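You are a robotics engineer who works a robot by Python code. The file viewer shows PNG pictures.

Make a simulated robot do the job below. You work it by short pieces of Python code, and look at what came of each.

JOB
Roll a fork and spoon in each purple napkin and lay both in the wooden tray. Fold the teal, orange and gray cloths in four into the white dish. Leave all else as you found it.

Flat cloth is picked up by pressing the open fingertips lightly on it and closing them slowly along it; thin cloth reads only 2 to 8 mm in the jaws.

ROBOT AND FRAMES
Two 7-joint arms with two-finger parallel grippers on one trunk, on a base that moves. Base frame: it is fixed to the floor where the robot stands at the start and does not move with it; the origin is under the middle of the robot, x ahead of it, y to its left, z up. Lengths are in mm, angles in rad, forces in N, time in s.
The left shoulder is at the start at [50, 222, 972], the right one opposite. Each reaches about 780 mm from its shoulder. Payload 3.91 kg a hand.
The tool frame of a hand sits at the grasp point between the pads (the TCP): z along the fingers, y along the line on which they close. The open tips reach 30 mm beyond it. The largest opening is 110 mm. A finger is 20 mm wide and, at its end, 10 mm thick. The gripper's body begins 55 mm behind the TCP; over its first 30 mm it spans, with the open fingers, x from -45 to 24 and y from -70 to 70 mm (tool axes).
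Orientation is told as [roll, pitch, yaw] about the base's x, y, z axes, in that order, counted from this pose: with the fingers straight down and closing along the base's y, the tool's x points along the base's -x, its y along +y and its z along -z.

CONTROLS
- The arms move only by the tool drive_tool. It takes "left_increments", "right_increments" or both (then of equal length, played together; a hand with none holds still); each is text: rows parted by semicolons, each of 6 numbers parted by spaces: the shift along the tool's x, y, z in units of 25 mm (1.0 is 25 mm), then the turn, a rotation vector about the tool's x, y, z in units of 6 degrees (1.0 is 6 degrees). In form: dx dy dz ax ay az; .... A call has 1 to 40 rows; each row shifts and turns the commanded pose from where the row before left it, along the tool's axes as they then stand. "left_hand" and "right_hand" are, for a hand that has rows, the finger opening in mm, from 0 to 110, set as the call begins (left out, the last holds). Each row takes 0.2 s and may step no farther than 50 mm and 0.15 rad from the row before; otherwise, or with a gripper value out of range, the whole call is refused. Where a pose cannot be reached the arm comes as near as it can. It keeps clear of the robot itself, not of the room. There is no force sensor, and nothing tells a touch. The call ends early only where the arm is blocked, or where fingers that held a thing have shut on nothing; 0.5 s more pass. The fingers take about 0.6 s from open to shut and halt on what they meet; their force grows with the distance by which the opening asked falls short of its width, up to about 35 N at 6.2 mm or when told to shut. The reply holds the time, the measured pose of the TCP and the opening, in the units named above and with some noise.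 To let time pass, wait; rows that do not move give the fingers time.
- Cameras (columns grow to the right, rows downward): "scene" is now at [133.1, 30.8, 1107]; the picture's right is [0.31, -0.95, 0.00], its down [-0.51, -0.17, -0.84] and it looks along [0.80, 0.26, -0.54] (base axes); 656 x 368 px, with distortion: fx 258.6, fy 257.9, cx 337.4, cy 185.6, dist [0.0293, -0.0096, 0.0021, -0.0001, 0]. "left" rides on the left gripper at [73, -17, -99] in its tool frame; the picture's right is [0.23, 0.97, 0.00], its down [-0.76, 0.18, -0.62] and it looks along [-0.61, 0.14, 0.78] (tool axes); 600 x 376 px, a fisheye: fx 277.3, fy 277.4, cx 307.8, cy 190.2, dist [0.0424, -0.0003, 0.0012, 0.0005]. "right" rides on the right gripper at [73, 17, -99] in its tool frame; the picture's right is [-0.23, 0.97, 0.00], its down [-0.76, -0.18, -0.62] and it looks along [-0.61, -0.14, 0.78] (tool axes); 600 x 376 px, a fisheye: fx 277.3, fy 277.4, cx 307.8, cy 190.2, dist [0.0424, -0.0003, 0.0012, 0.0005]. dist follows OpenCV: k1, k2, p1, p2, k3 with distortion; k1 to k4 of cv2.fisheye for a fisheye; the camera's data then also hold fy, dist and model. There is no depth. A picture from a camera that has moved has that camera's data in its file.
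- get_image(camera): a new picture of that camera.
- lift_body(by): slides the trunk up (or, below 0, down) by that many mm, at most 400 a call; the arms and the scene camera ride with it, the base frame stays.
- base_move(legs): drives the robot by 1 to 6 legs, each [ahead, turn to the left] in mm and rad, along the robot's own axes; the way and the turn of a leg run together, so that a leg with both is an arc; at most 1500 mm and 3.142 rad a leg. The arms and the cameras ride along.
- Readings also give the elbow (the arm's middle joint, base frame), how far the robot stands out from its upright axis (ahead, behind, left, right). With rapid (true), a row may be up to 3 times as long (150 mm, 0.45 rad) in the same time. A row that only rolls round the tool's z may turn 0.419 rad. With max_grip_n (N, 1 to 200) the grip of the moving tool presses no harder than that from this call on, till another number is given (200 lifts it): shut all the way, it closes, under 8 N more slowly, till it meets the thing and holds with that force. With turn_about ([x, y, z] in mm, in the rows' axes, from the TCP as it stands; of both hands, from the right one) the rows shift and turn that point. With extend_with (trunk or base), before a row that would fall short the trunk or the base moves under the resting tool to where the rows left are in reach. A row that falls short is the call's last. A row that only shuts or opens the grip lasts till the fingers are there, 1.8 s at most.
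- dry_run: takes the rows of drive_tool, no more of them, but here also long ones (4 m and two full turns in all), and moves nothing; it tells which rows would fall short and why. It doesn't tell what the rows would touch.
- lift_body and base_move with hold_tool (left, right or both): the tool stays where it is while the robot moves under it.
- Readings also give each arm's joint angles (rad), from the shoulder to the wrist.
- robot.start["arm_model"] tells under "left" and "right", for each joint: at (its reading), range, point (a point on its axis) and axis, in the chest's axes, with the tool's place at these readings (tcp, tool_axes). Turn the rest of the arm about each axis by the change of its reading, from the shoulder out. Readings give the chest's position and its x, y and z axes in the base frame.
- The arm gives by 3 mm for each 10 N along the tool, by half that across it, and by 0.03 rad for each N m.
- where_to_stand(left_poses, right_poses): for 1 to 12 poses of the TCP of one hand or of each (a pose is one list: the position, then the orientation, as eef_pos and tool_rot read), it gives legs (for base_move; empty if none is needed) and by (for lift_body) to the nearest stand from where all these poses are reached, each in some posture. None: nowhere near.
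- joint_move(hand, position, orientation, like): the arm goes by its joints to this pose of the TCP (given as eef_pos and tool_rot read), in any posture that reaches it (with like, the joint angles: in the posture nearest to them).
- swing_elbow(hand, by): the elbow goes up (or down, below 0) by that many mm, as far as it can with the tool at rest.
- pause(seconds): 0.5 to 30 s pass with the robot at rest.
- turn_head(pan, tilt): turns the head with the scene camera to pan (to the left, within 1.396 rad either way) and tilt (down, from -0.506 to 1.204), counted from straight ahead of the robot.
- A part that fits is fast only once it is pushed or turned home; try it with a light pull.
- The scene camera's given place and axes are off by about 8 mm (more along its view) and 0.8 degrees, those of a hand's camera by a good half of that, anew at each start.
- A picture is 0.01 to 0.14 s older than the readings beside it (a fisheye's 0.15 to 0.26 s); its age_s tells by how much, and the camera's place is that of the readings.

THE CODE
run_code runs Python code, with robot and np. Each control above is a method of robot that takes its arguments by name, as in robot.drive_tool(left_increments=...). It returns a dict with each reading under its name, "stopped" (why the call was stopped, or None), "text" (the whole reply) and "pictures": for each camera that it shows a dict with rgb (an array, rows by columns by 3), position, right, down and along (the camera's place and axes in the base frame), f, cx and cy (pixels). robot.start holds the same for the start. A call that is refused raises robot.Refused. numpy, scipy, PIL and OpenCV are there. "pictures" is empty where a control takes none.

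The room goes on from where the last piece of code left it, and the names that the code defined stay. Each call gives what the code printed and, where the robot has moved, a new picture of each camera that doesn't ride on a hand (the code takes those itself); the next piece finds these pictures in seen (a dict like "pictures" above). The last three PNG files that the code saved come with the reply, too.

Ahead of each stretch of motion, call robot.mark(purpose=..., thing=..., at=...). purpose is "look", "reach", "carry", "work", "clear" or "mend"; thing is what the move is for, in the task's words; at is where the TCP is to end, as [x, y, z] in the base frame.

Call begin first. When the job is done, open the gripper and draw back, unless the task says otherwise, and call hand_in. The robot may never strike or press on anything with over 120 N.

Request:
begin()

```text
The code runs in /workdir/runs/start0.
t: 0.0
left_eef_pos: [364.8, 376.9, 994.4]
left_tool_rot: [0.0, 0.002, 0.0]
left_opening: 110.1
left_joint angles: [-0.169, 2.138, 0.468, 1.73, 2.171, -1.709, 0.386]
left_elbow: [96.0, 468.0, 1134.0]
right_eef_pos: [399.2, 61.0, 1004.8]
right_tool_rot: [0.002, 0.0, -0.002]
right_opening: 110.1
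right_joint angles: [2.206, 0.0, -1.667, 1.229, -0.941, 1.696, -1.902]
right_elbow: [291.0, -203.0, 1147.0]
trunk travel left (down, up): [-214.0, 269.0]
robot x, y, heading: [0.7, -1.4, 0.004]
stands out: [440.0, 290.0, 540.0, 290.0]
chest position: [-0.0, -0.0, 971.8]
chest axes: [[1.0, 0.0, 0.0], [0.0, 1.0, 0.0], [0.0, 0.0, 1.0]]
head pan, tilt: [0.319, 0.571]
at 0 s; pictures: scene
```

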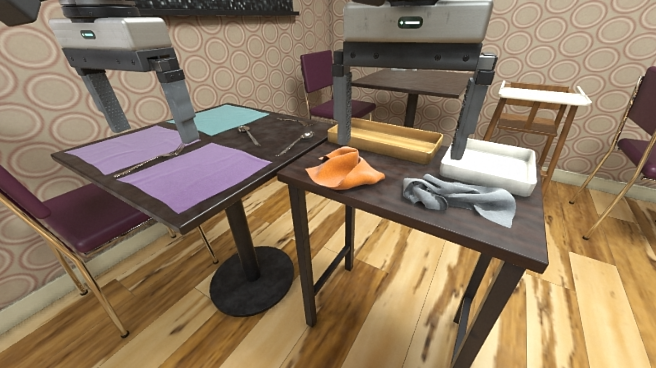

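```python
import numpy as np, cv2, json
from PIL import Image
print(robot.start.keys())
for k,v in robot.start.items():
    if k not in('pictures',): print(k, v if k!='text' else '')
P={}
for c in ['scene','left','right']:
    r=robot.get_image(camera=c)
    p=r['pictures'][c]; P[c]=p
    print(c,{k:v for k,v in p.items() if k!='rgb'})
    Image.fromarray(p['rgb']).resize((p['rgb'].shape[1]*2,p['rgb'].shape[0]*2),Image.LANCZOS).save(f'{c}.png')
```

```text
dict_keys(['stopped', 'text', 't', 'left_eef_pos', 'left_tool_rot', 'left_opening', 'left_joint angles', 'left_elbow', 'right_eef_pos', 'right_tool_rot', 'right_opening', 'right_joint angles', 'right_elbow', 'trunk travel left (down, up)', 'robot x, y, heading', 'stands out', 'chest position', 'chest axes', 'head pan, tilt', 'pictures', 'arm_model'])
stopped None
text 
t 0.0
left_eef_pos [364.8, 376.9, 994.4]
left_tool_rot [0.0, 0.002, 0.0]
left_opening 110.1
left_joint angles [-0.169, 2.138, 0.468, 1.73, 2.171, -1.709, 0.386]
left_elbow [96.0, 468.0, 1134.0]
right_eef_pos [399.2, 61.0, 1004.8]
right_tool_rot [0.002, 0.0, -0.002]
right_opening 110.1
right_joint angles [2.206, 0.0, -1.667, 1.229, -0.941, 1.696, -1.902]
right_elbow [291.0, -203.0, 1147.0]
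trunk travel left (down, up) [-214.0, 269.0]
robot x, y, heading [0.7, -1.4, 0.004]
stands out [440.0, 290.0, 540.0, 290.0]
chest position [-0.0, -0.0, 971.8]
chest axes [[1.0, 0.0, 0.0], [0.0, 1.0, 0.0], [0.0, 0.0, 1.0]]
head pan, tilt [0.319, 0.571]
arm_model {'left': {'at': [-0.17, 2.13803, 0.46688, 1.72997, 2.17032, -1.70885, 0.38607], 'range': [[-1.15192, 2.96706], [-0.40143, 2.56563], [-2.56563, 2.56563], [0.03491, 2.51327], [-2.86234, 2.86234], [-2.00713, 2.00713], [-3.00197, 3.00197]], 'point': [[50.0, 157.8, 0.0], [50.0, 222.2, 0.0], [58.1, 297.5, 47.3], [95.9, 468.4, 162.1], [185.3, 449.9, 185.8], [365.1, 377.0, 212.5], [365.0, 377.0, 157.5]], 'axis': [[0.0, -1.0, 0.0], [0.9856, 0.0, -0.1691], [-0.0909, -0.8434, -0.5296], [0.3163, 0.4798, -0.8184], [-0.918, 0.3724, -0.1364], [-0.3761, -0.9266, 0.0009], [0.0014, 0.0004, 1.0]], 'slides': [False, False, False, False, False, False, False], 'tcp': [364.8, 376.9, 22.5], 'tool_axes': [[-1.0, -0.0006, 0.0014], [-0.0006, 1.0, -0.0004], [-0.0014, -0.0004, -1.0]]}, 'right': {'at': [2.2054, 0.0007, -1.66696, 1.22854, -0.94143, 1.69629, -1.90311], 'range': [[-1.15192, 2.96706], [-0.40143, 2.56563], [-2.56563, 2.56563], [0.03491, 2.51327], [-2.86234, 2.86234], [-2.00713, 2.00713], [-3.00197, 3.00197]], 'point': [[50.0, -157.8, 0.0], [50.0, -222.2, 0.0], [121.9, -222.3, 52.9], [290.8, -202.5, 174.9], [335.5, -122.8, 198.2], [399.0, 60.7, 223.0], [399.1, 60.8, 168.0]], 'axis': [[0.0, -1.0, 0.0], [0.5928, 0.0, -0.8054], [0.8054, -0.0007, 0.5928], [-0.59, 0.096, 0.8017], [0.3244, 0.9374, 0.1265], [-0.945, 0.3271, -0.0004], [0.0008, 0.0011, -1.0]], 'slides': [False, False, False, False, False, False, False], 'tcp': [399.2, 61.0, 33.0], 'tool_axes': [[-1.0, 0.0009, -0.0008], [0.0009, 1.0, 0.0011], [0.0008, 0.0011, -1.0]]}}
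scene {'position': array([ 133.1,   30.8, 1107. ]), 'right': array([ 0.3135, -0.9496,  0.    ]), 'down': array([-0.5132, -0.1694, -0.8413]), 'along': array([ 0.7989,  0.2638, -0.5405]), 'f': 258.6, 'cx': 337.4, 'cy': 185.6, 'fy': 257.9, 'dist': array([ 0.0293, -0.0096,  0.0021, -0.0001,  0.    ]), 'model': 'radial', 'age_s': 0.037}
left {'position': array([ 291.7,  359.4, 1094.3]), 'right': array([-2.278e-01,  9.737e-01,  4.000e-04]), 'down': array([0.7628, 0.1782, 0.6216]), 'along': array([ 0.6052,  0.1418, -0.7833]), 'f': 277.3, 'cx': 307.8, 'cy': 190.2, 'fy': 277.4, 'dist': array([ 0.0424, -0.0003,  0.0012,  0.0005]), 'model': 'fisheye', 'age_s': 0.193}
right {'position': array([ 326.3,   78.3, 1102.9]), 'right': array([0.2284, 0.9735, 0.0014]), 'down': array([ 0.7612, -0.1794,  0.6232]), 'along': array([ 0.6069, -0.1413, -0.7821]), 'f': 277.3, 'cx': 307.8, 'cy': 190.2, 'fy': 277.4, 'dist': array([ 0.0424, -0.0003,  0.0012,  0.0005]), 'model': 'fisheye', 'age_s': 0.215}
at 0 s; pictures: scene.png, left.png, right.png
```

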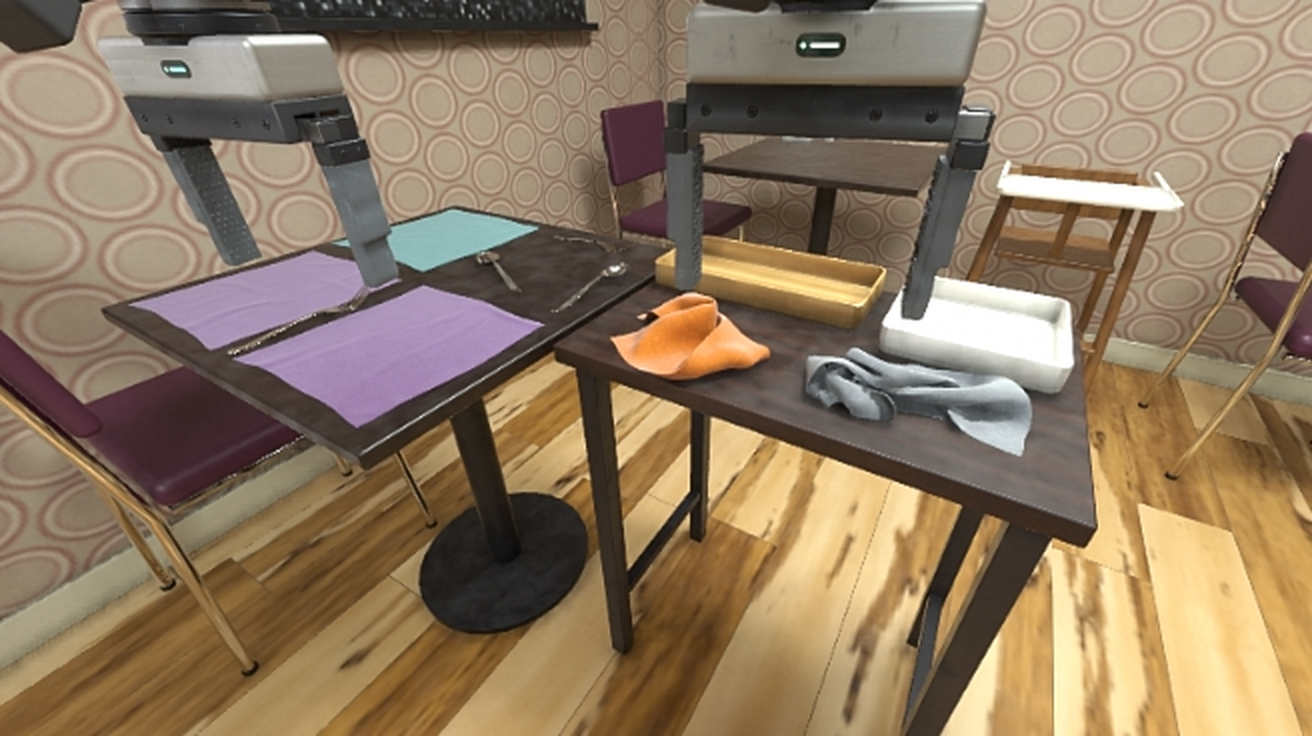

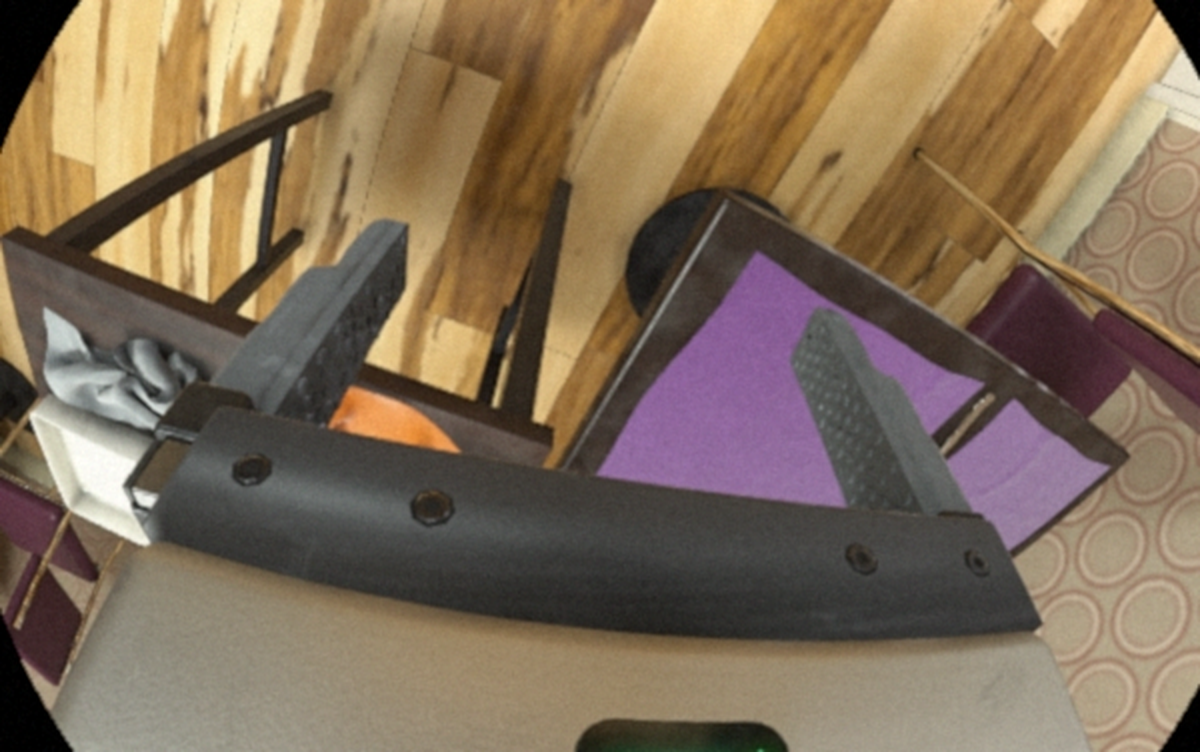

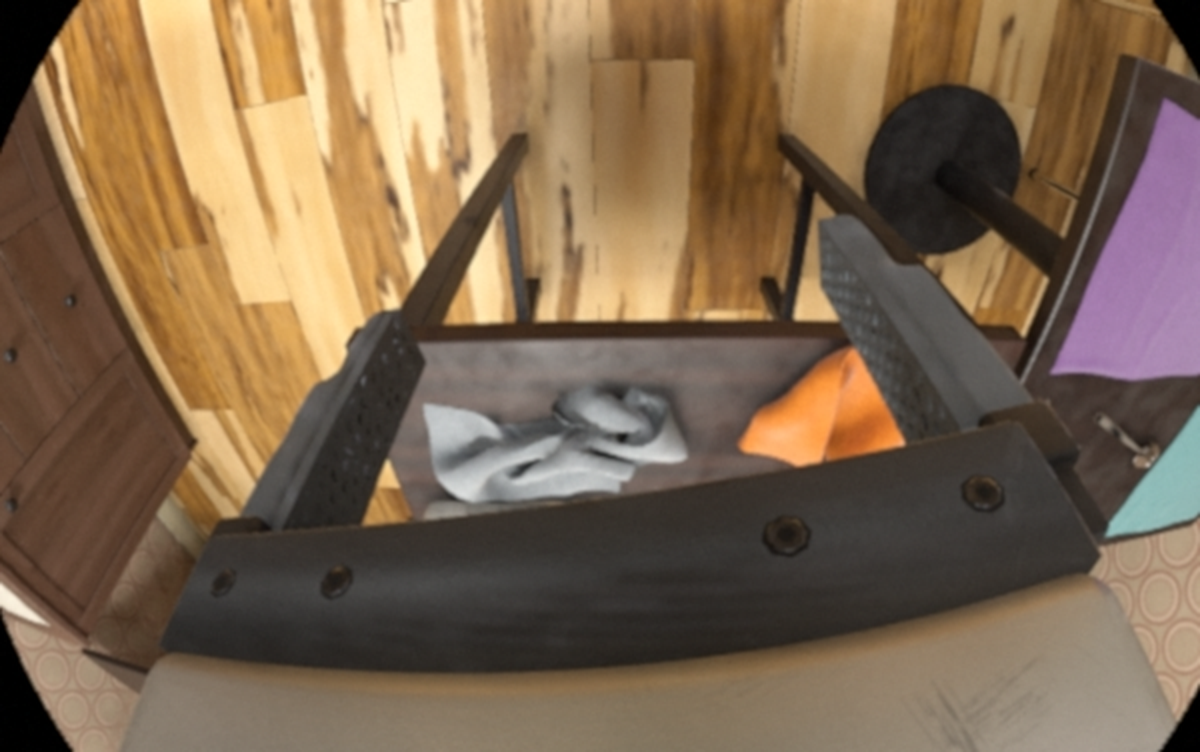

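```python
import numpy as np, cv2, pickle
from PIL import Image
from scipy.spatial.transform import Rotation as Rot
def Kof(p): return np.array([[p['f'],0,p['cx']],[0,p.get('fy',p['f']),p['cy']],[0,0,1.]])
def Rof(p): return np.array([p['right'],p['down'],p['along']],float)
def rays(p,uv):
    uv=np.array(uv,float).reshape(-1,1,2)
    if p['model']=='fisheye':
        d=np.array(p['dist'],float)
        x=(uv[:,0,0]-p['cx'])/p['f']; y=(uv[:,0,1]-p['cy'])/p['fy']
        td=np.hypot(x,y); t=td.copy()
        for _ in range(15):
            t=td/(1+d[0]*t**2+d[1]*t**4+d[2]*t**6+d[3]*t**8)
        s=np.sin(t)/np.maximum(td,1e-9)
        v=np.stack([x*s,y*s,np.cos(t)],1)
    else:
        n=cv2.undistortPointsIter(uv,Kof(p),np.array(p['dist'],float),None,None,(3,50,1e-9))[:,0]
        v=np.c_[n,np.ones(len(n))]
    v=v@Rof(p); return v/np.linalg.norm(v,axis=1)[:,None]
def proj(p,X):
    X=np.array(X,float).reshape(-1,3)
    c=(X-p['position'])@Rof(p).T
    d=np.array(p['dist'],float)
    if p['model']=='fisheye':
        r=np.hypot(c[:,0],c[:,1]); t=np.arctan2(r,c[:,2])
        td=t*(1+d[0]*t**2+d[1]*t**4+d[2]*t**6+d[3]*t**8)
        x=c[:,0]*td/np.maximum(r,1e-9); y=c[:,1]*td/np.maximum(r,1e-9)
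    else:
        z=np.maximum(c[:,2],1e-3); x=c[:,0]/z; y=c[:,1]/z
        r2=x*x+y*y; bad=r2>3.5
        k=1+d[0]*r2+d[1]*r2**2+d[4]*r2**3
        x,y=x*k+2*d[2]*x*y+d[3]*(r2+2*x*x), y*k+d[2]*(r2+2*y*y)+2*d[3]*x*y
        x=np.where(bad,1e3,x)
    return np.stack([x*p['f']+p['cx'],y*p['fy']+p['cy']],1)
def onz(p,uv,z):
    v=rays(p,uv); t=(z-p['position'][2])/v[:,2]
    return p['position']+v*t[:,None]
def tri(obs):
    A=np.zeros((3,3));b=np.zeros(3);L=[]
    for p,uv in obs:
        v=rays(p,uv)[0];M=np.eye(3)-np.outer(v,v);A+=M;b+=M@p['position'];L.append((M,p['position']))
    X=np.linalg.solve(A,b)
    return X.round(1),[round(float(np.linalg.norm(M@(X-o))),1) for M,o in L]
np.set_printoptions(suppress=True,precision=2,linewidth=150)
P0=dict(P)
S,L,R=P['scene'],P['left'],P['right']
h=lambda u,v:(u/2-0.25,v/2-0.25)
print('napkin near corner',tri([(S,h(357,427)),(L,h(758,251)),(R,h(1165,98))]))
print('napkin right far',tri([(S,h(543,324)),(R,h(1051,373))]))
print('napkin near left',tri([(S,h(233,358)),(L,h(983,382))]))
print('napkin2 near left',tri([(S,h(130,304)),(L,h(1108,466))]))
print('napkin2 near right',tri([(S,h(210,349)),(L,h(1013,399))]))
print('gray corner',tri([(S,h(1021,455)),(L,h(45,307)),(R,h(424,404))]))
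print('orange tip',tri([(S,h(771,353)),(R,h(739,445))]))
print('t1 corner',tri([(S,h(362,455)),(L,h(727,196)),(R,h(1137,60))]))
print('t2 corner',tri([(S,h(1094,529)),(L,h(4,238))]))
```

```text
napkin near corner (array([420.4, 477.6, 770.6]), [10.7, 6.7, 4.8])
napkin right far (array([623.4, 367. , 812.3]), [2.6, 2.6])
napkin near left (array([472.7, 709. , 780.7]), [8.2, 8.2])
napkin2 near left (array([516.7, 943.6, 799.9]), [6.6, 6.6])
napkin2 near right (array([479.9, 754.9, 781.6]), [7.3, 7.3])
gray corner (array([ 588.9, -156.2,  761.2]), [13.4, 4.5, 9.8])
orange tip (array([633.2,  93.3, 814.2]), [8.6, 8.6])
t1 corner (array([393.1, 447.5, 763.7]), [11.4, 7.6, 4.5])
t2 corner (array([ 526.9, -208.2,  750.6]), [6.5, 6.5])
at 0 s; pictures: none, as the robot has not moved
```

```python
def topview(p,z,xr,yr,s=1.0,name=None,grid=100,img=None):
    # image: up = +x, left = +y
    W=int((yr[1]-yr[0])*s);H=int((xr[1]-xr[0])*s)
    yy=yr[1]-(np.arange(W)+.5)/s; xx=xr[1]-(np.arange(H)+.5)/s
    Y,X=np.meshgrid(yy,xx)
    uv=proj(p,np.stack([X.ravel(),Y.ravel(),np.full(X.size,z)],1)).astype(np.float32)
    im=cv2.remap(p['rgb'] if img is None else img,uv[:,0].reshape(H,W),uv[:,1].reshape(H,W),cv2.INTER_CUBIC)
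    im=np.ascontiguousarray(im)
    if grid:
        ov=im.copy()
        for x in range(int(np.ceil(xr[0]/grid))*grid,int(xr[1])+1,grid):
            v=int((xr[1]-x)*s); cv2.line(ov,(0,v),(W,v),(255,255,0),1)
        for y in range(int(np.ceil(yr[0]/grid))*grid,int(yr[1])+1,grid):
            u=int((yr[1]-y)*s); cv2.line(ov,(u,0),(u,H),(255,255,0),1)
        im=cv2.addWeighted(ov,.35,im,.65,0)
        for x in range(int(np.ceil(xr[0]/grid))*grid,int(xr[1])+1,grid):
            v=int((xr[1]-x)*s); cv2.putText(im,str(x),(2,v-2),0,.4,(255,255,255),1)
        for y in range(int(np.ceil(yr[0]/grid))*grid,int(yr[1])+1,grid):
            u=int((yr[1]-y)*s); cv2.putText(im,str(y),(u+2,H-4),0,.4,(255,255,255),1)
    if name: Image.fromarray(im).save(name)
    return im
def crop(p,box,k=4,name='crop.png',gridpx=0):
    x0,y0,x1,y1=box
    im=cv2.resize(p['rgb'][y0:y1,x0:x1],None,fx=k,fy=k,interpolation=cv2.INTER_CUBIC)
    if gridpx:
        for u in range((x0//gridpx+1)*gridpx,x1,gridpx):
            U=int((u-x0+.5)*k); cv2.line(im,(U,0),(U,8),(255,255,0),1); cv2.putText(im,str(u),(U-10,20),0,.35,(255,255,0),1)
        for v in range((y0//gridpx+1)*gridpx,y1,gridpx):
            V=int((v-y0+.5)*k); cv2.line(im,(0,V),(8,V),(255,255,0),1); cv2.putText(im,str(v),(10,V+4),0,.35,(255,255,0),1)
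    Image.fromarray(im).save(name)
    return im
topview(S,760,(300,1400),(-400,1200),0.9,'top.png')
crop(S,(40,90,340,245),5,'c1.png',20)
crop(S,(270,105,560,280),5,'c2.png',20)
```

```text
at 0 s; pictures: top.png, c1.png, c2.png
```

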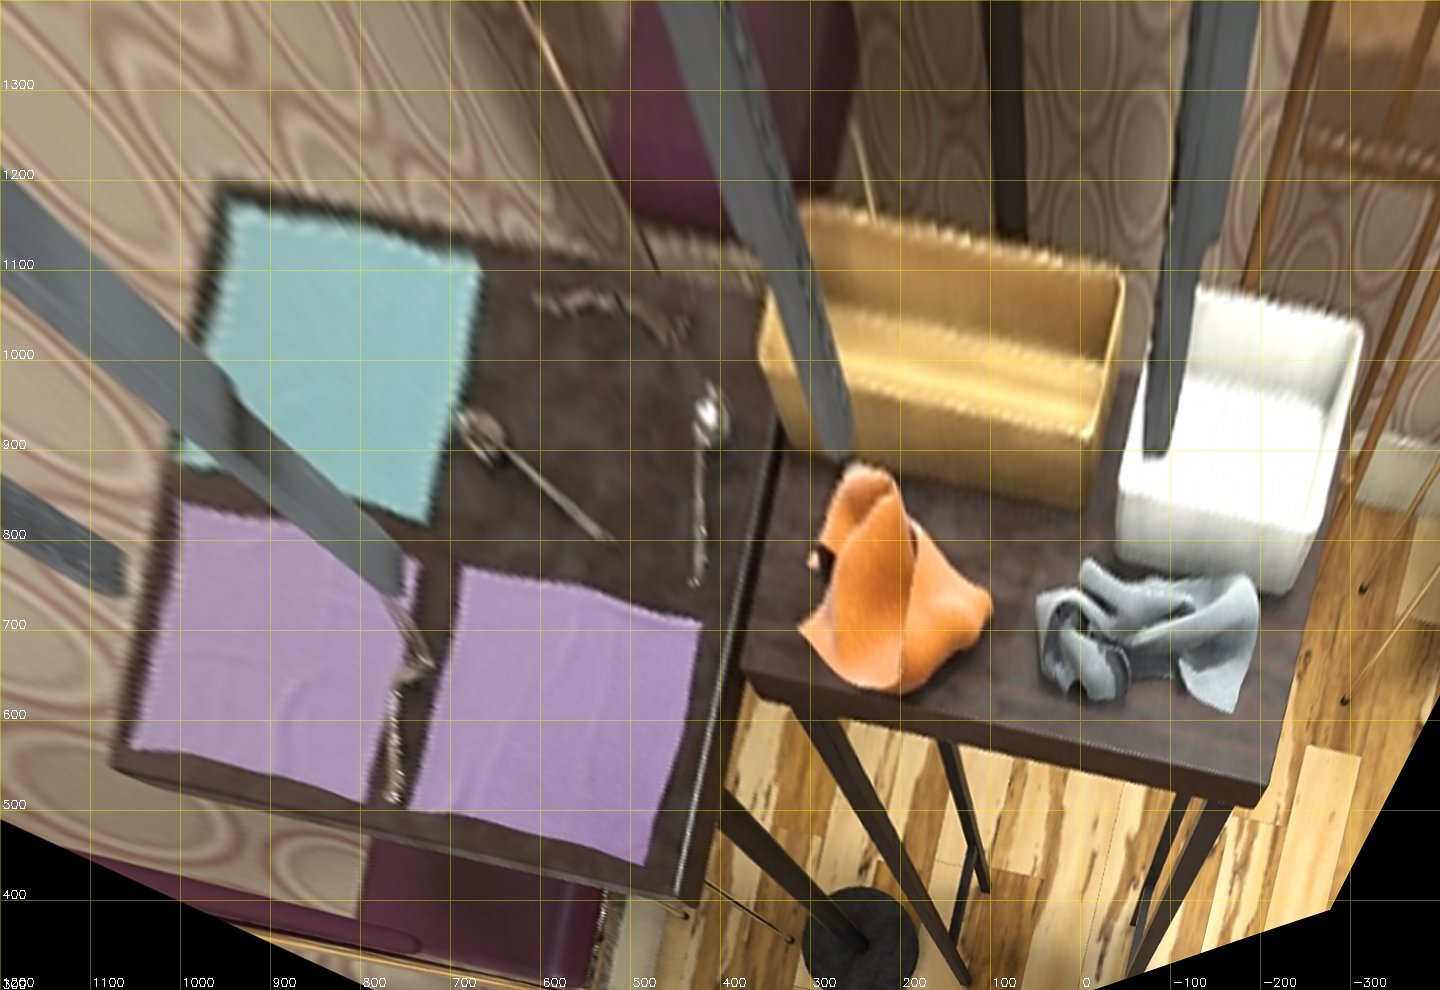

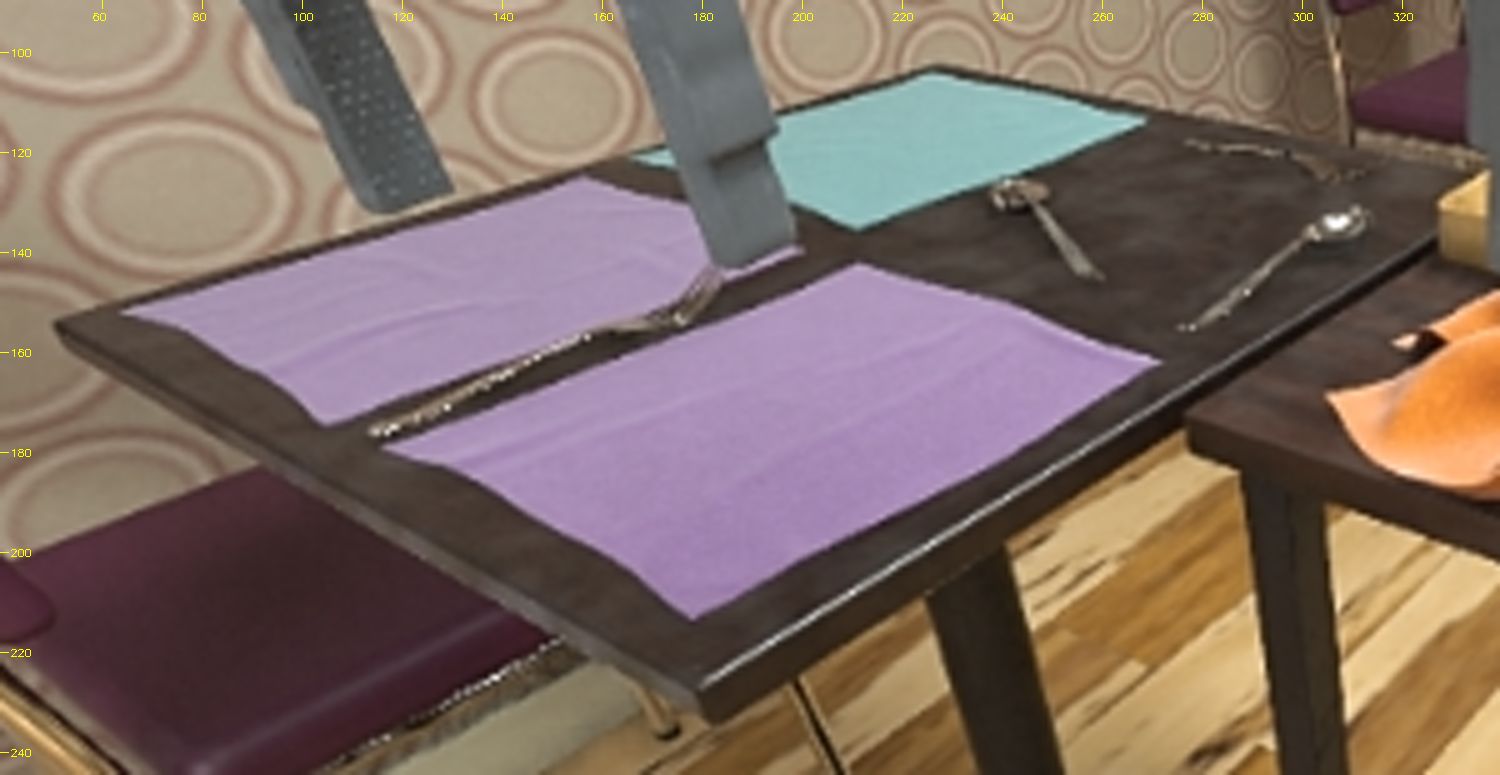

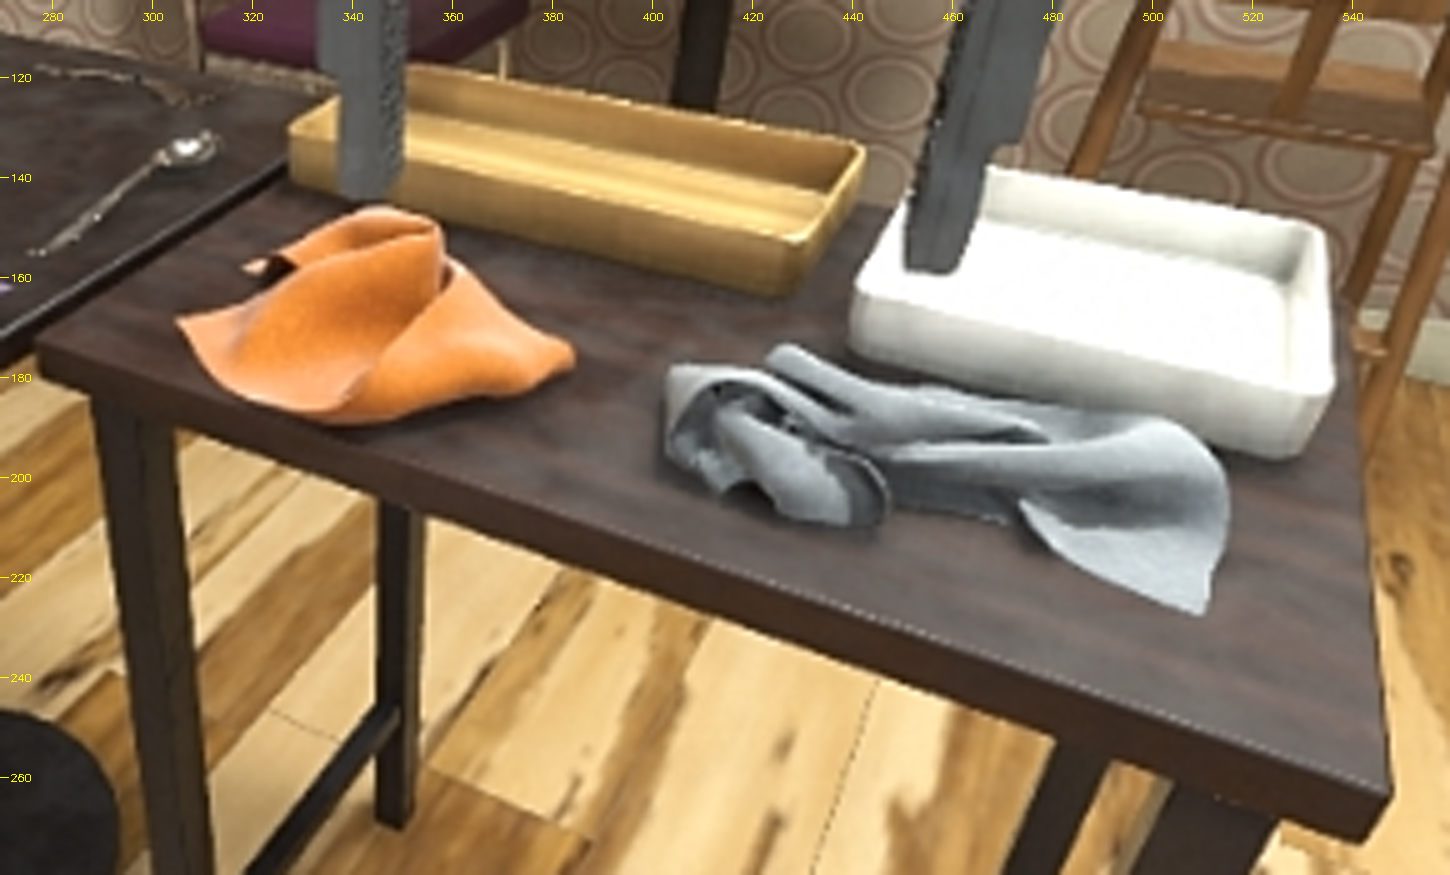

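```python
robot.mark(purpose="look",thing="floor and chair by the napkin table",at=[365,377,994])
r=robot.turn_head(pan=1.05,tilt=0.75)
print(r['text'])
S1=robot.get_image(camera='scene')['pictures']['scene']
Image.fromarray(S1['rgb']).resize((1312,736),Image.LANCZOS).save('scene.png')
topview(S1,0,(-600,1400),(-200,1800),0.5,'top.png',200)
```

```text
t: 1.5
left_eef_pos: [364.8, 376.9, 994.4]
left_tool_rot: [0.0, 0.002, 0.0]
left_opening: 110.1
left_joint angles: [-0.169, 2.138, 0.468, 1.73, 2.171, -1.709, 0.386]
left_elbow: [96.0, 468.0, 1134.0]
right_eef_pos: [399.2, 60.9, 1004.8]
right_tool_rot: [0.002, 0.0, -0.002]
right_opening: 110.1
right_joint angles: [2.206, 0.0, -1.667, 1.229, -0.941, 1.696, -1.902]
right_elbow: [291.0, -203.0, 1147.0]
trunk travel left (down, up): [-214.0, 269.0]
robot x, y, heading: [0.7, -1.4, 0.004]
stands out: [440.0, 290.0, 540.0, 290.0]
chest position: [-0.0, -0.0, 971.8]
chest axes: [[1.0, 0.0, 0.0], [0.0, 1.0, 0.0], [0.0, 0.0, 1.0]]
head pan, tilt: [1.052, 0.749]
at 1 s; pictures: scene, scene.png, top.png
```

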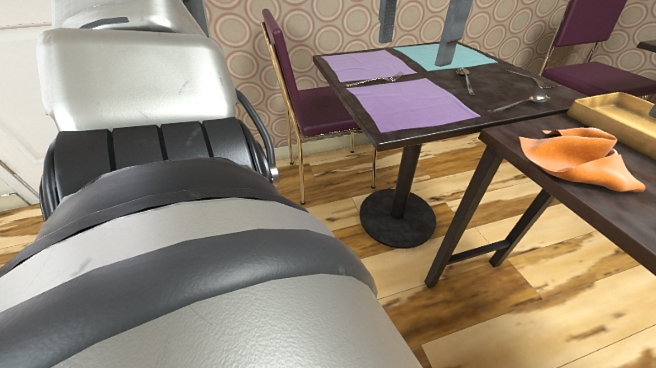

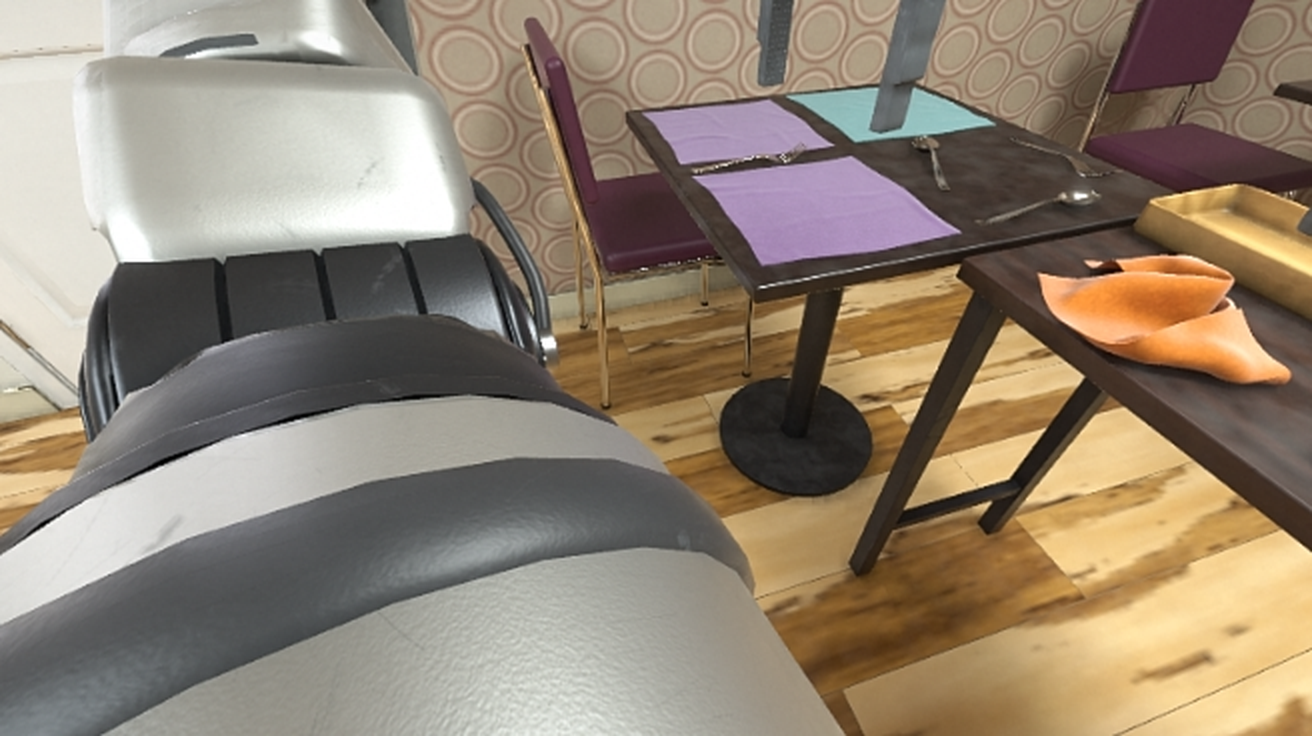

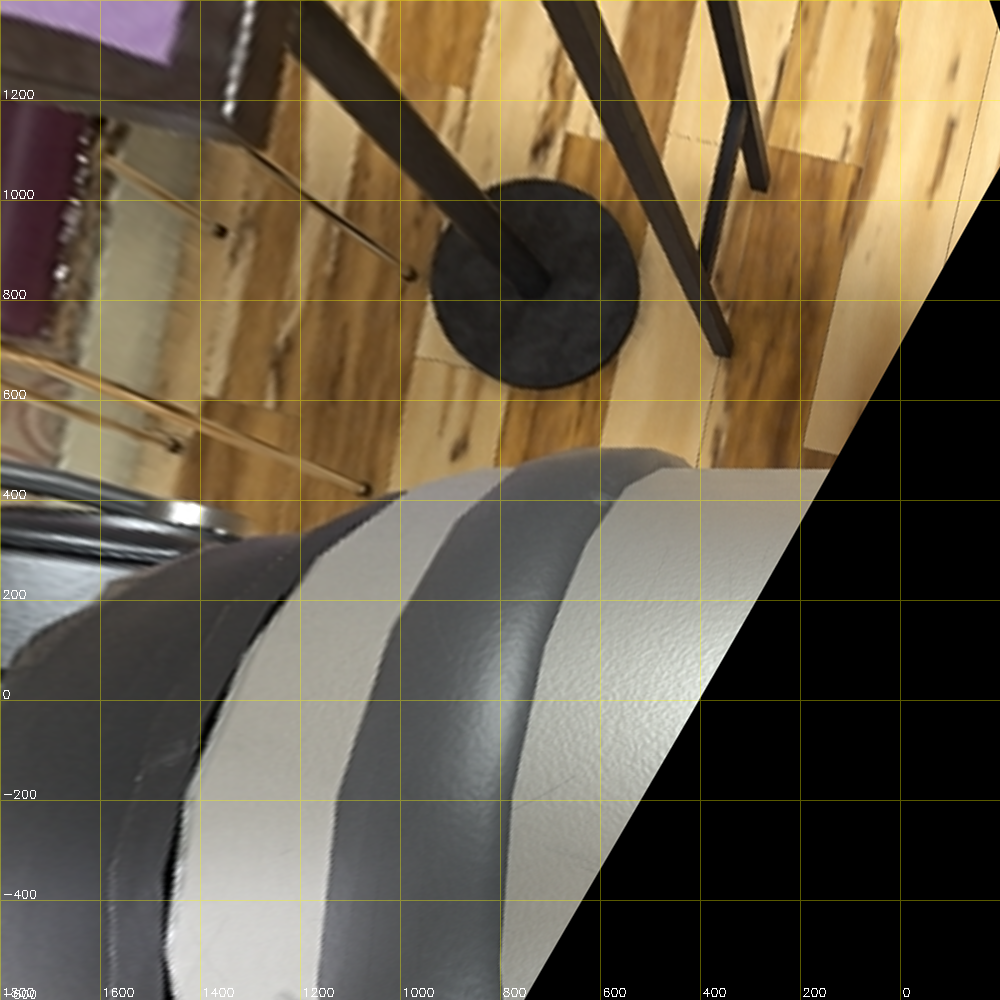

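```python
robot.mark(purpose="look",thing="room between the base and the tables",at=[365,377,994])
r=robot.turn_head(pan=0.15,tilt=1.2)
S2=robot.get_image(camera='scene')['pictures']['scene']
print({k:v for k,v in S2.items() if k!='rgb'})
Image.fromarray(S2['rgb']).resize((1312,736),Image.LANCZOS).save('scene.png')
topview(S2,0,(-400,1200),(-800,1200),0.5,'top.png',200)
```

```text
{'position': array([  98.9,    9. , 1055.7]), 'right': array([ 0.15, -0.99,  0.  ]), 'down': array([-0.92, -0.14, -0.36]), 'along': array([ 0.36,  0.05, -0.93]), 'f': 258.6, 'cx': 337.4, 'cy': 185.6, 'fy': 257.9, 'dist': array([ 0.03, -0.01,  0.  , -0.  ,  0.  ]), 'model': 'radial', 'age_s': 0.015}
at 3 s; pictures: scene, scene.png, top.png
```

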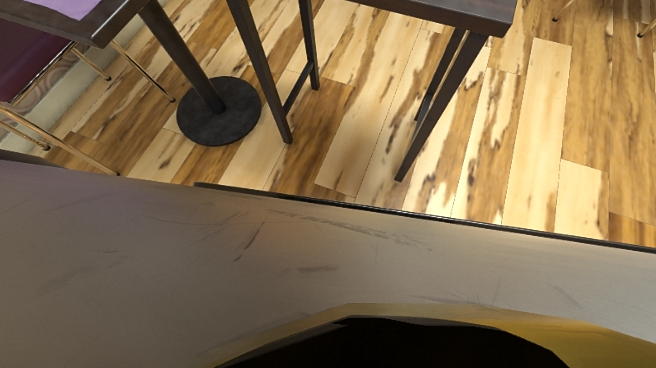

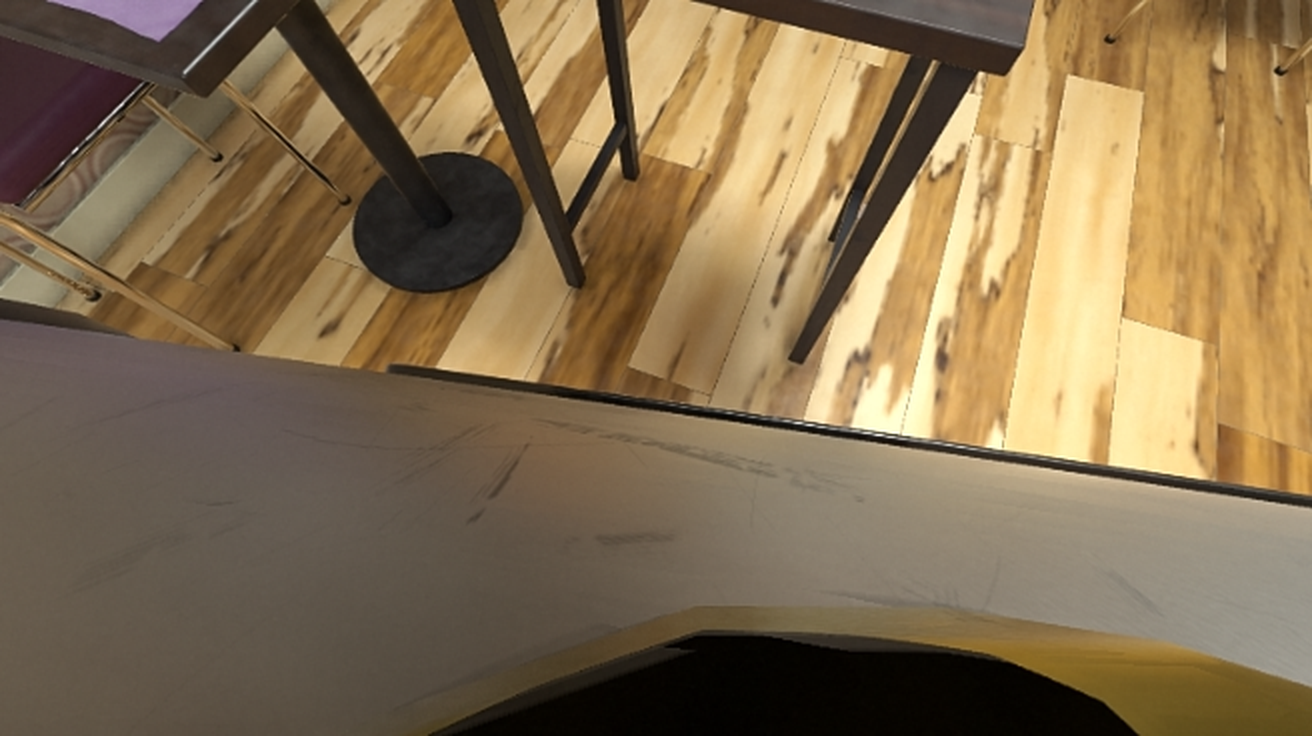

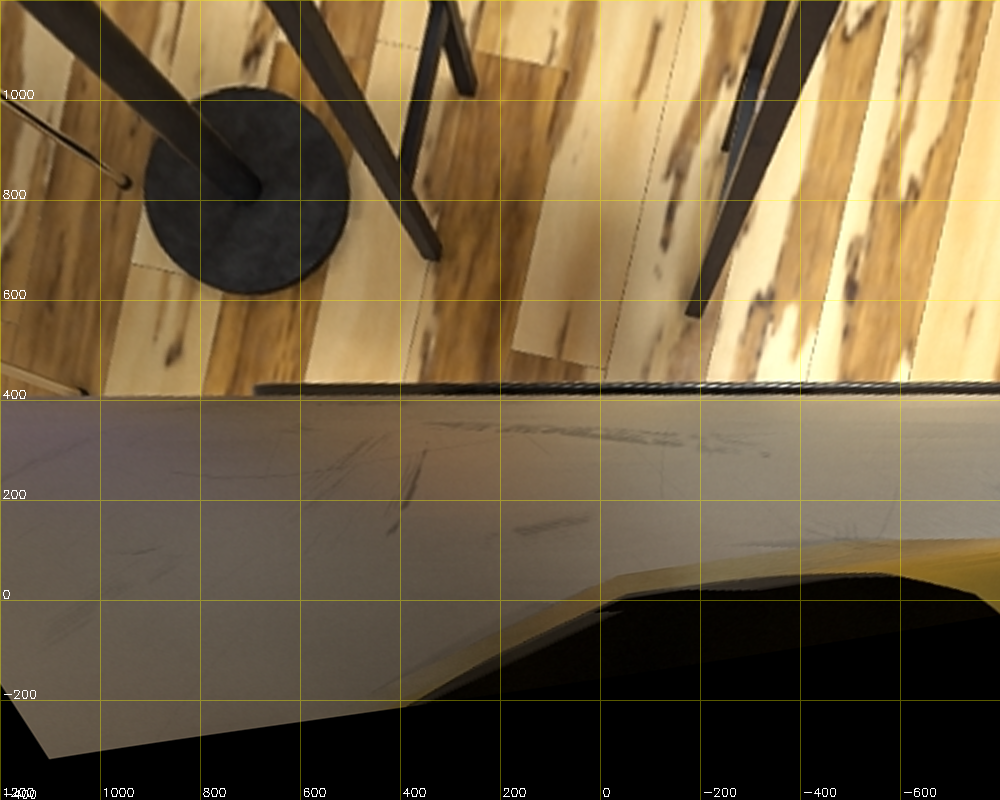

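```python
from scipy.optimize import least_squares
from scipy.ndimage import gaussian_filter
CAL={'scene':np.zeros(6),'left':np.zeros(6),'right':np.zeros(6)}
for p,c in [(S,'scene'),(S1,'scene'),(S2,'scene'),(L,'left'),(R,'right')]: p['cam']=c
def fix(p,cal=None):
    raw=p.get('raw',p)
    c=(cal or CAL)[raw['cam']]
    R0=Rof(raw); U,_,Vt=np.linalg.svd(R0); R0=U@Vt
    Rn=Rot.from_rotvec(c[3:]).as_matrix()@R0
    q=dict(raw); q['raw']=raw; q['position']=np.array(raw['position'])+c[:3]@R0
    q['right'],q['down'],q['along']=Rn
    return q
def hp(im,s1=1.0,s2=8):
    g=im.astype(np.float32).mean(2); return gaussian_filter(g,s1)-gaussian_filter(g,s2)
def planematch(a,b,z,xr,yr,s=0.25,w=14,srch=14,step=14,thr=0.8):
    A=topview(a,z,xr,yr,s,grid=0);B=topview(b,z,xr,yr,s,grid=0)
    ma=A.sum(2)>0; mb=B.sum(2)>0
    A=hp(A);B=hp(B);out=[]
    for i in range(w+srch,A.shape[0]-w-srch-1,step):
        for j in range(w+srch,A.shape[1]-w-srch-1,step):
            if not ma[i-w:i+w+1,j-w:j+w+1].all() or not mb[i-w:i+w+1,j-w:j+w+1].all(): continue
            t=A[i-w:i+w+1,j-w:j+w+1]
            gy,gx=np.gradient(t); ev=np.linalg.eigvalsh([[np.mean(gx*gx),np.mean(gx*gy)],[np.mean(gx*gy),np.mean(gy*gy)]])
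            if ev[0]<0.8 or ev[0]<0.08*ev[1]: continue
            m=cv2.matchTemplate(B[i-w-srch:i+w+srch+1,j-w-srch:j+w+srch+1],t,cv2.TM_CCOEFF_NORMED)
            k,l=np.unravel_index(m.argmax(),m.shape)
            if m[k,l]<thr or k in(0,2*srch) or l in(0,2*srch): continue
            f=lambda a,b,c:0.5*(a-c)/(a-2*b+c)
            di=k-srch+f(m[k-1,l],m[k,l],m[k+1,l]); dj=l-srch+f(m[k,l-1],m[k,l],m[k,l+1])
            Xa=[xr[1]-(i+.5)/s,yr[1]-(j+.5)/s,z]; Xb=[xr[1]-(i+di+.5)/s,yr[1]-(j+dj+.5)/s,z]
            out.append((proj(a,Xa)[0],proj(b,Xb)[0]))
    return out
import itertools
M=[]
pics=[S,S1,S2,L,R]
for (i,a),(j,b) in itertools.combinations(enumerate(pics),2):
    m=planematch(fix(a),fix(b),0,(250,1700),(-1200,1400),step=10)
    print(i,j,len(m))
    if m: M.append((a,b,np.array([x[0] for x in m]),np.array([x[1] for x in m]),0))
def mkcal(x): return {'scene':x[:6],'left':x[6:12],'right':x[12:18]}
sig=np.array([4,4,6,.008,.008,.008]+[2.5,2.5,3.5,.005,.005,.005]*2)
def res(x):
    cal=mkcal(x);o=[]
    for a,b,ua,ub,z in M:
        o.append((proj(fix(b,cal),onz(fix(a,cal),ua,z))-ub).ravel()/0.5)
    return np.concatenate(o+[x/sig*1.5])
print('before',np.median(np.abs(res(np.zeros(18))))*.5)
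sol=least_squares(res,np.zeros(18),x_scale=sig,loss='cauchy',f_scale=2)
print('after',np.median(np.abs(sol.fun))*.5)
for k,v in mkcal(sol.x).items(): print(k,v[:3],np.degrees(v[3:]))
CAL=mkcal(sol.x)
s_,l_,r_=fix(S),fix(L),fix(R)
print('napkin near corner',tri([(s_,h(357,427)),(l_,h(758,251)),(r_,h(1165,98))]))
print('napkin right far',tri([(s_,h(543,324)),(r_,h(1051,373))]))
print('napkin near left',tri([(s_,h(233,358)),(l_,h(983,382))]))
print('napkin2 near left',tri([(s_,h(130,304)),(l_,h(1108,466))]))
print('napkin2 near right',tri([(s_,h(210,349)),(l_,h(1013,399))]))
print('gray corner',tri([(s_,h(1021,455)),(l_,h(45,307)),(r_,h(424,404))]))
print('t2 corner',tri([(s_,h(1094,529)),(l_,h(4,238))]))
```

```text
0 1 330
0 2 473
0 3 114
0 4 110
1 2 328
1 3 86
1 4 102
2 3 178
2 4 246
3 4 176
before 2.6108264411540887
after 0.2730618522084285
scene [-5.54 11.55  3.2 ] [ 0.39  0.69 -0.15]
left [2.68 0.95 1.06] [-0.02 -0.36 -0.3 ]
right [ 1.74 -1.66  4.14] [0.58 0.06 0.11]
napkin near corner (array([425.4, 496.5, 748.8]), [2.1, 0.8, 1.3])
napkin right far (array([692. , 431.5, 748.6]), [0.9, 0.9])
napkin near left (array([485. , 755.4, 750.4]), [1.2, 1.2])
napkin2 near left (array([ 554. , 1065.9,  749.8]), [0.2, 0.2])
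napkin2 near right (array([495.3, 811. , 748.3]), [0.3, 0.3])
gray corner (array([ 593.8, -155.8,  748.1]), [1.2, 0.5, 0.9])
t2 corner (array([ 522.4, -199.1,  741.1]), [0.3, 0.3])
at 3 s; pictures: none, as the robot has not moved
```

```python
c1=onz(s_,[h(362,455),h(103,310),h(457,205),h(1094,529),h(555,345)],747)
print(c1)
e=c1[1]-c1[0]; print('near edge dir',np.arctan2(e[1],e[0])-np.pi/2)
TH=-0.215
def W(u,v,z=None):
    c,s=np.cos(TH),np.sin(TH)
    return np.array([u*c-v*s,u*s+v*c]+([] if z is None else [z]))
def T(X):
    X=np.array(X,float);c,s=np.cos(TH),np.sin(TH);Y=X.copy()
    Y[...,0]=X[...,0]*c+X[...,1]*s;Y[...,1]=-X[...,0]*s+X[...,1]*c;return Y
def inT(p):
    q=dict(p)
    for k in('position','right','down','along'): q[k]=T(p[k])
    return q
print(T(c1))
topview(inT(s_),747,(250,1050),(-150,1280),1.0,'top.png',50)
topview(inT(fix(S1)),747,(250,1050),(450,1280),1.2,'top1.png',50)
topview(inT(fix(S1)),0,(0,1100),(0,1700),0.6,'top2.png',100)
```

```text
[[ 394.81  456.17  747.  ]
 [ 531.15 1089.11  747.  ]
 [1179.71  961.35  747.  ]
 [ 515.48 -195.01  747.  ]
 [ 645.64  384.87  747.  ]]
near edge dir -0.21215650972220002
[[ 288.4   529.9   747.  ]
 [ 286.56 1177.35  747.  ]
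 [ 947.45 1190.9   747.  ]
 [ 545.22  -80.54  747.  ]
 [ 548.66  513.76  747.  ]]
at 3 s; pictures: top.png, top1.png, top2.png
```

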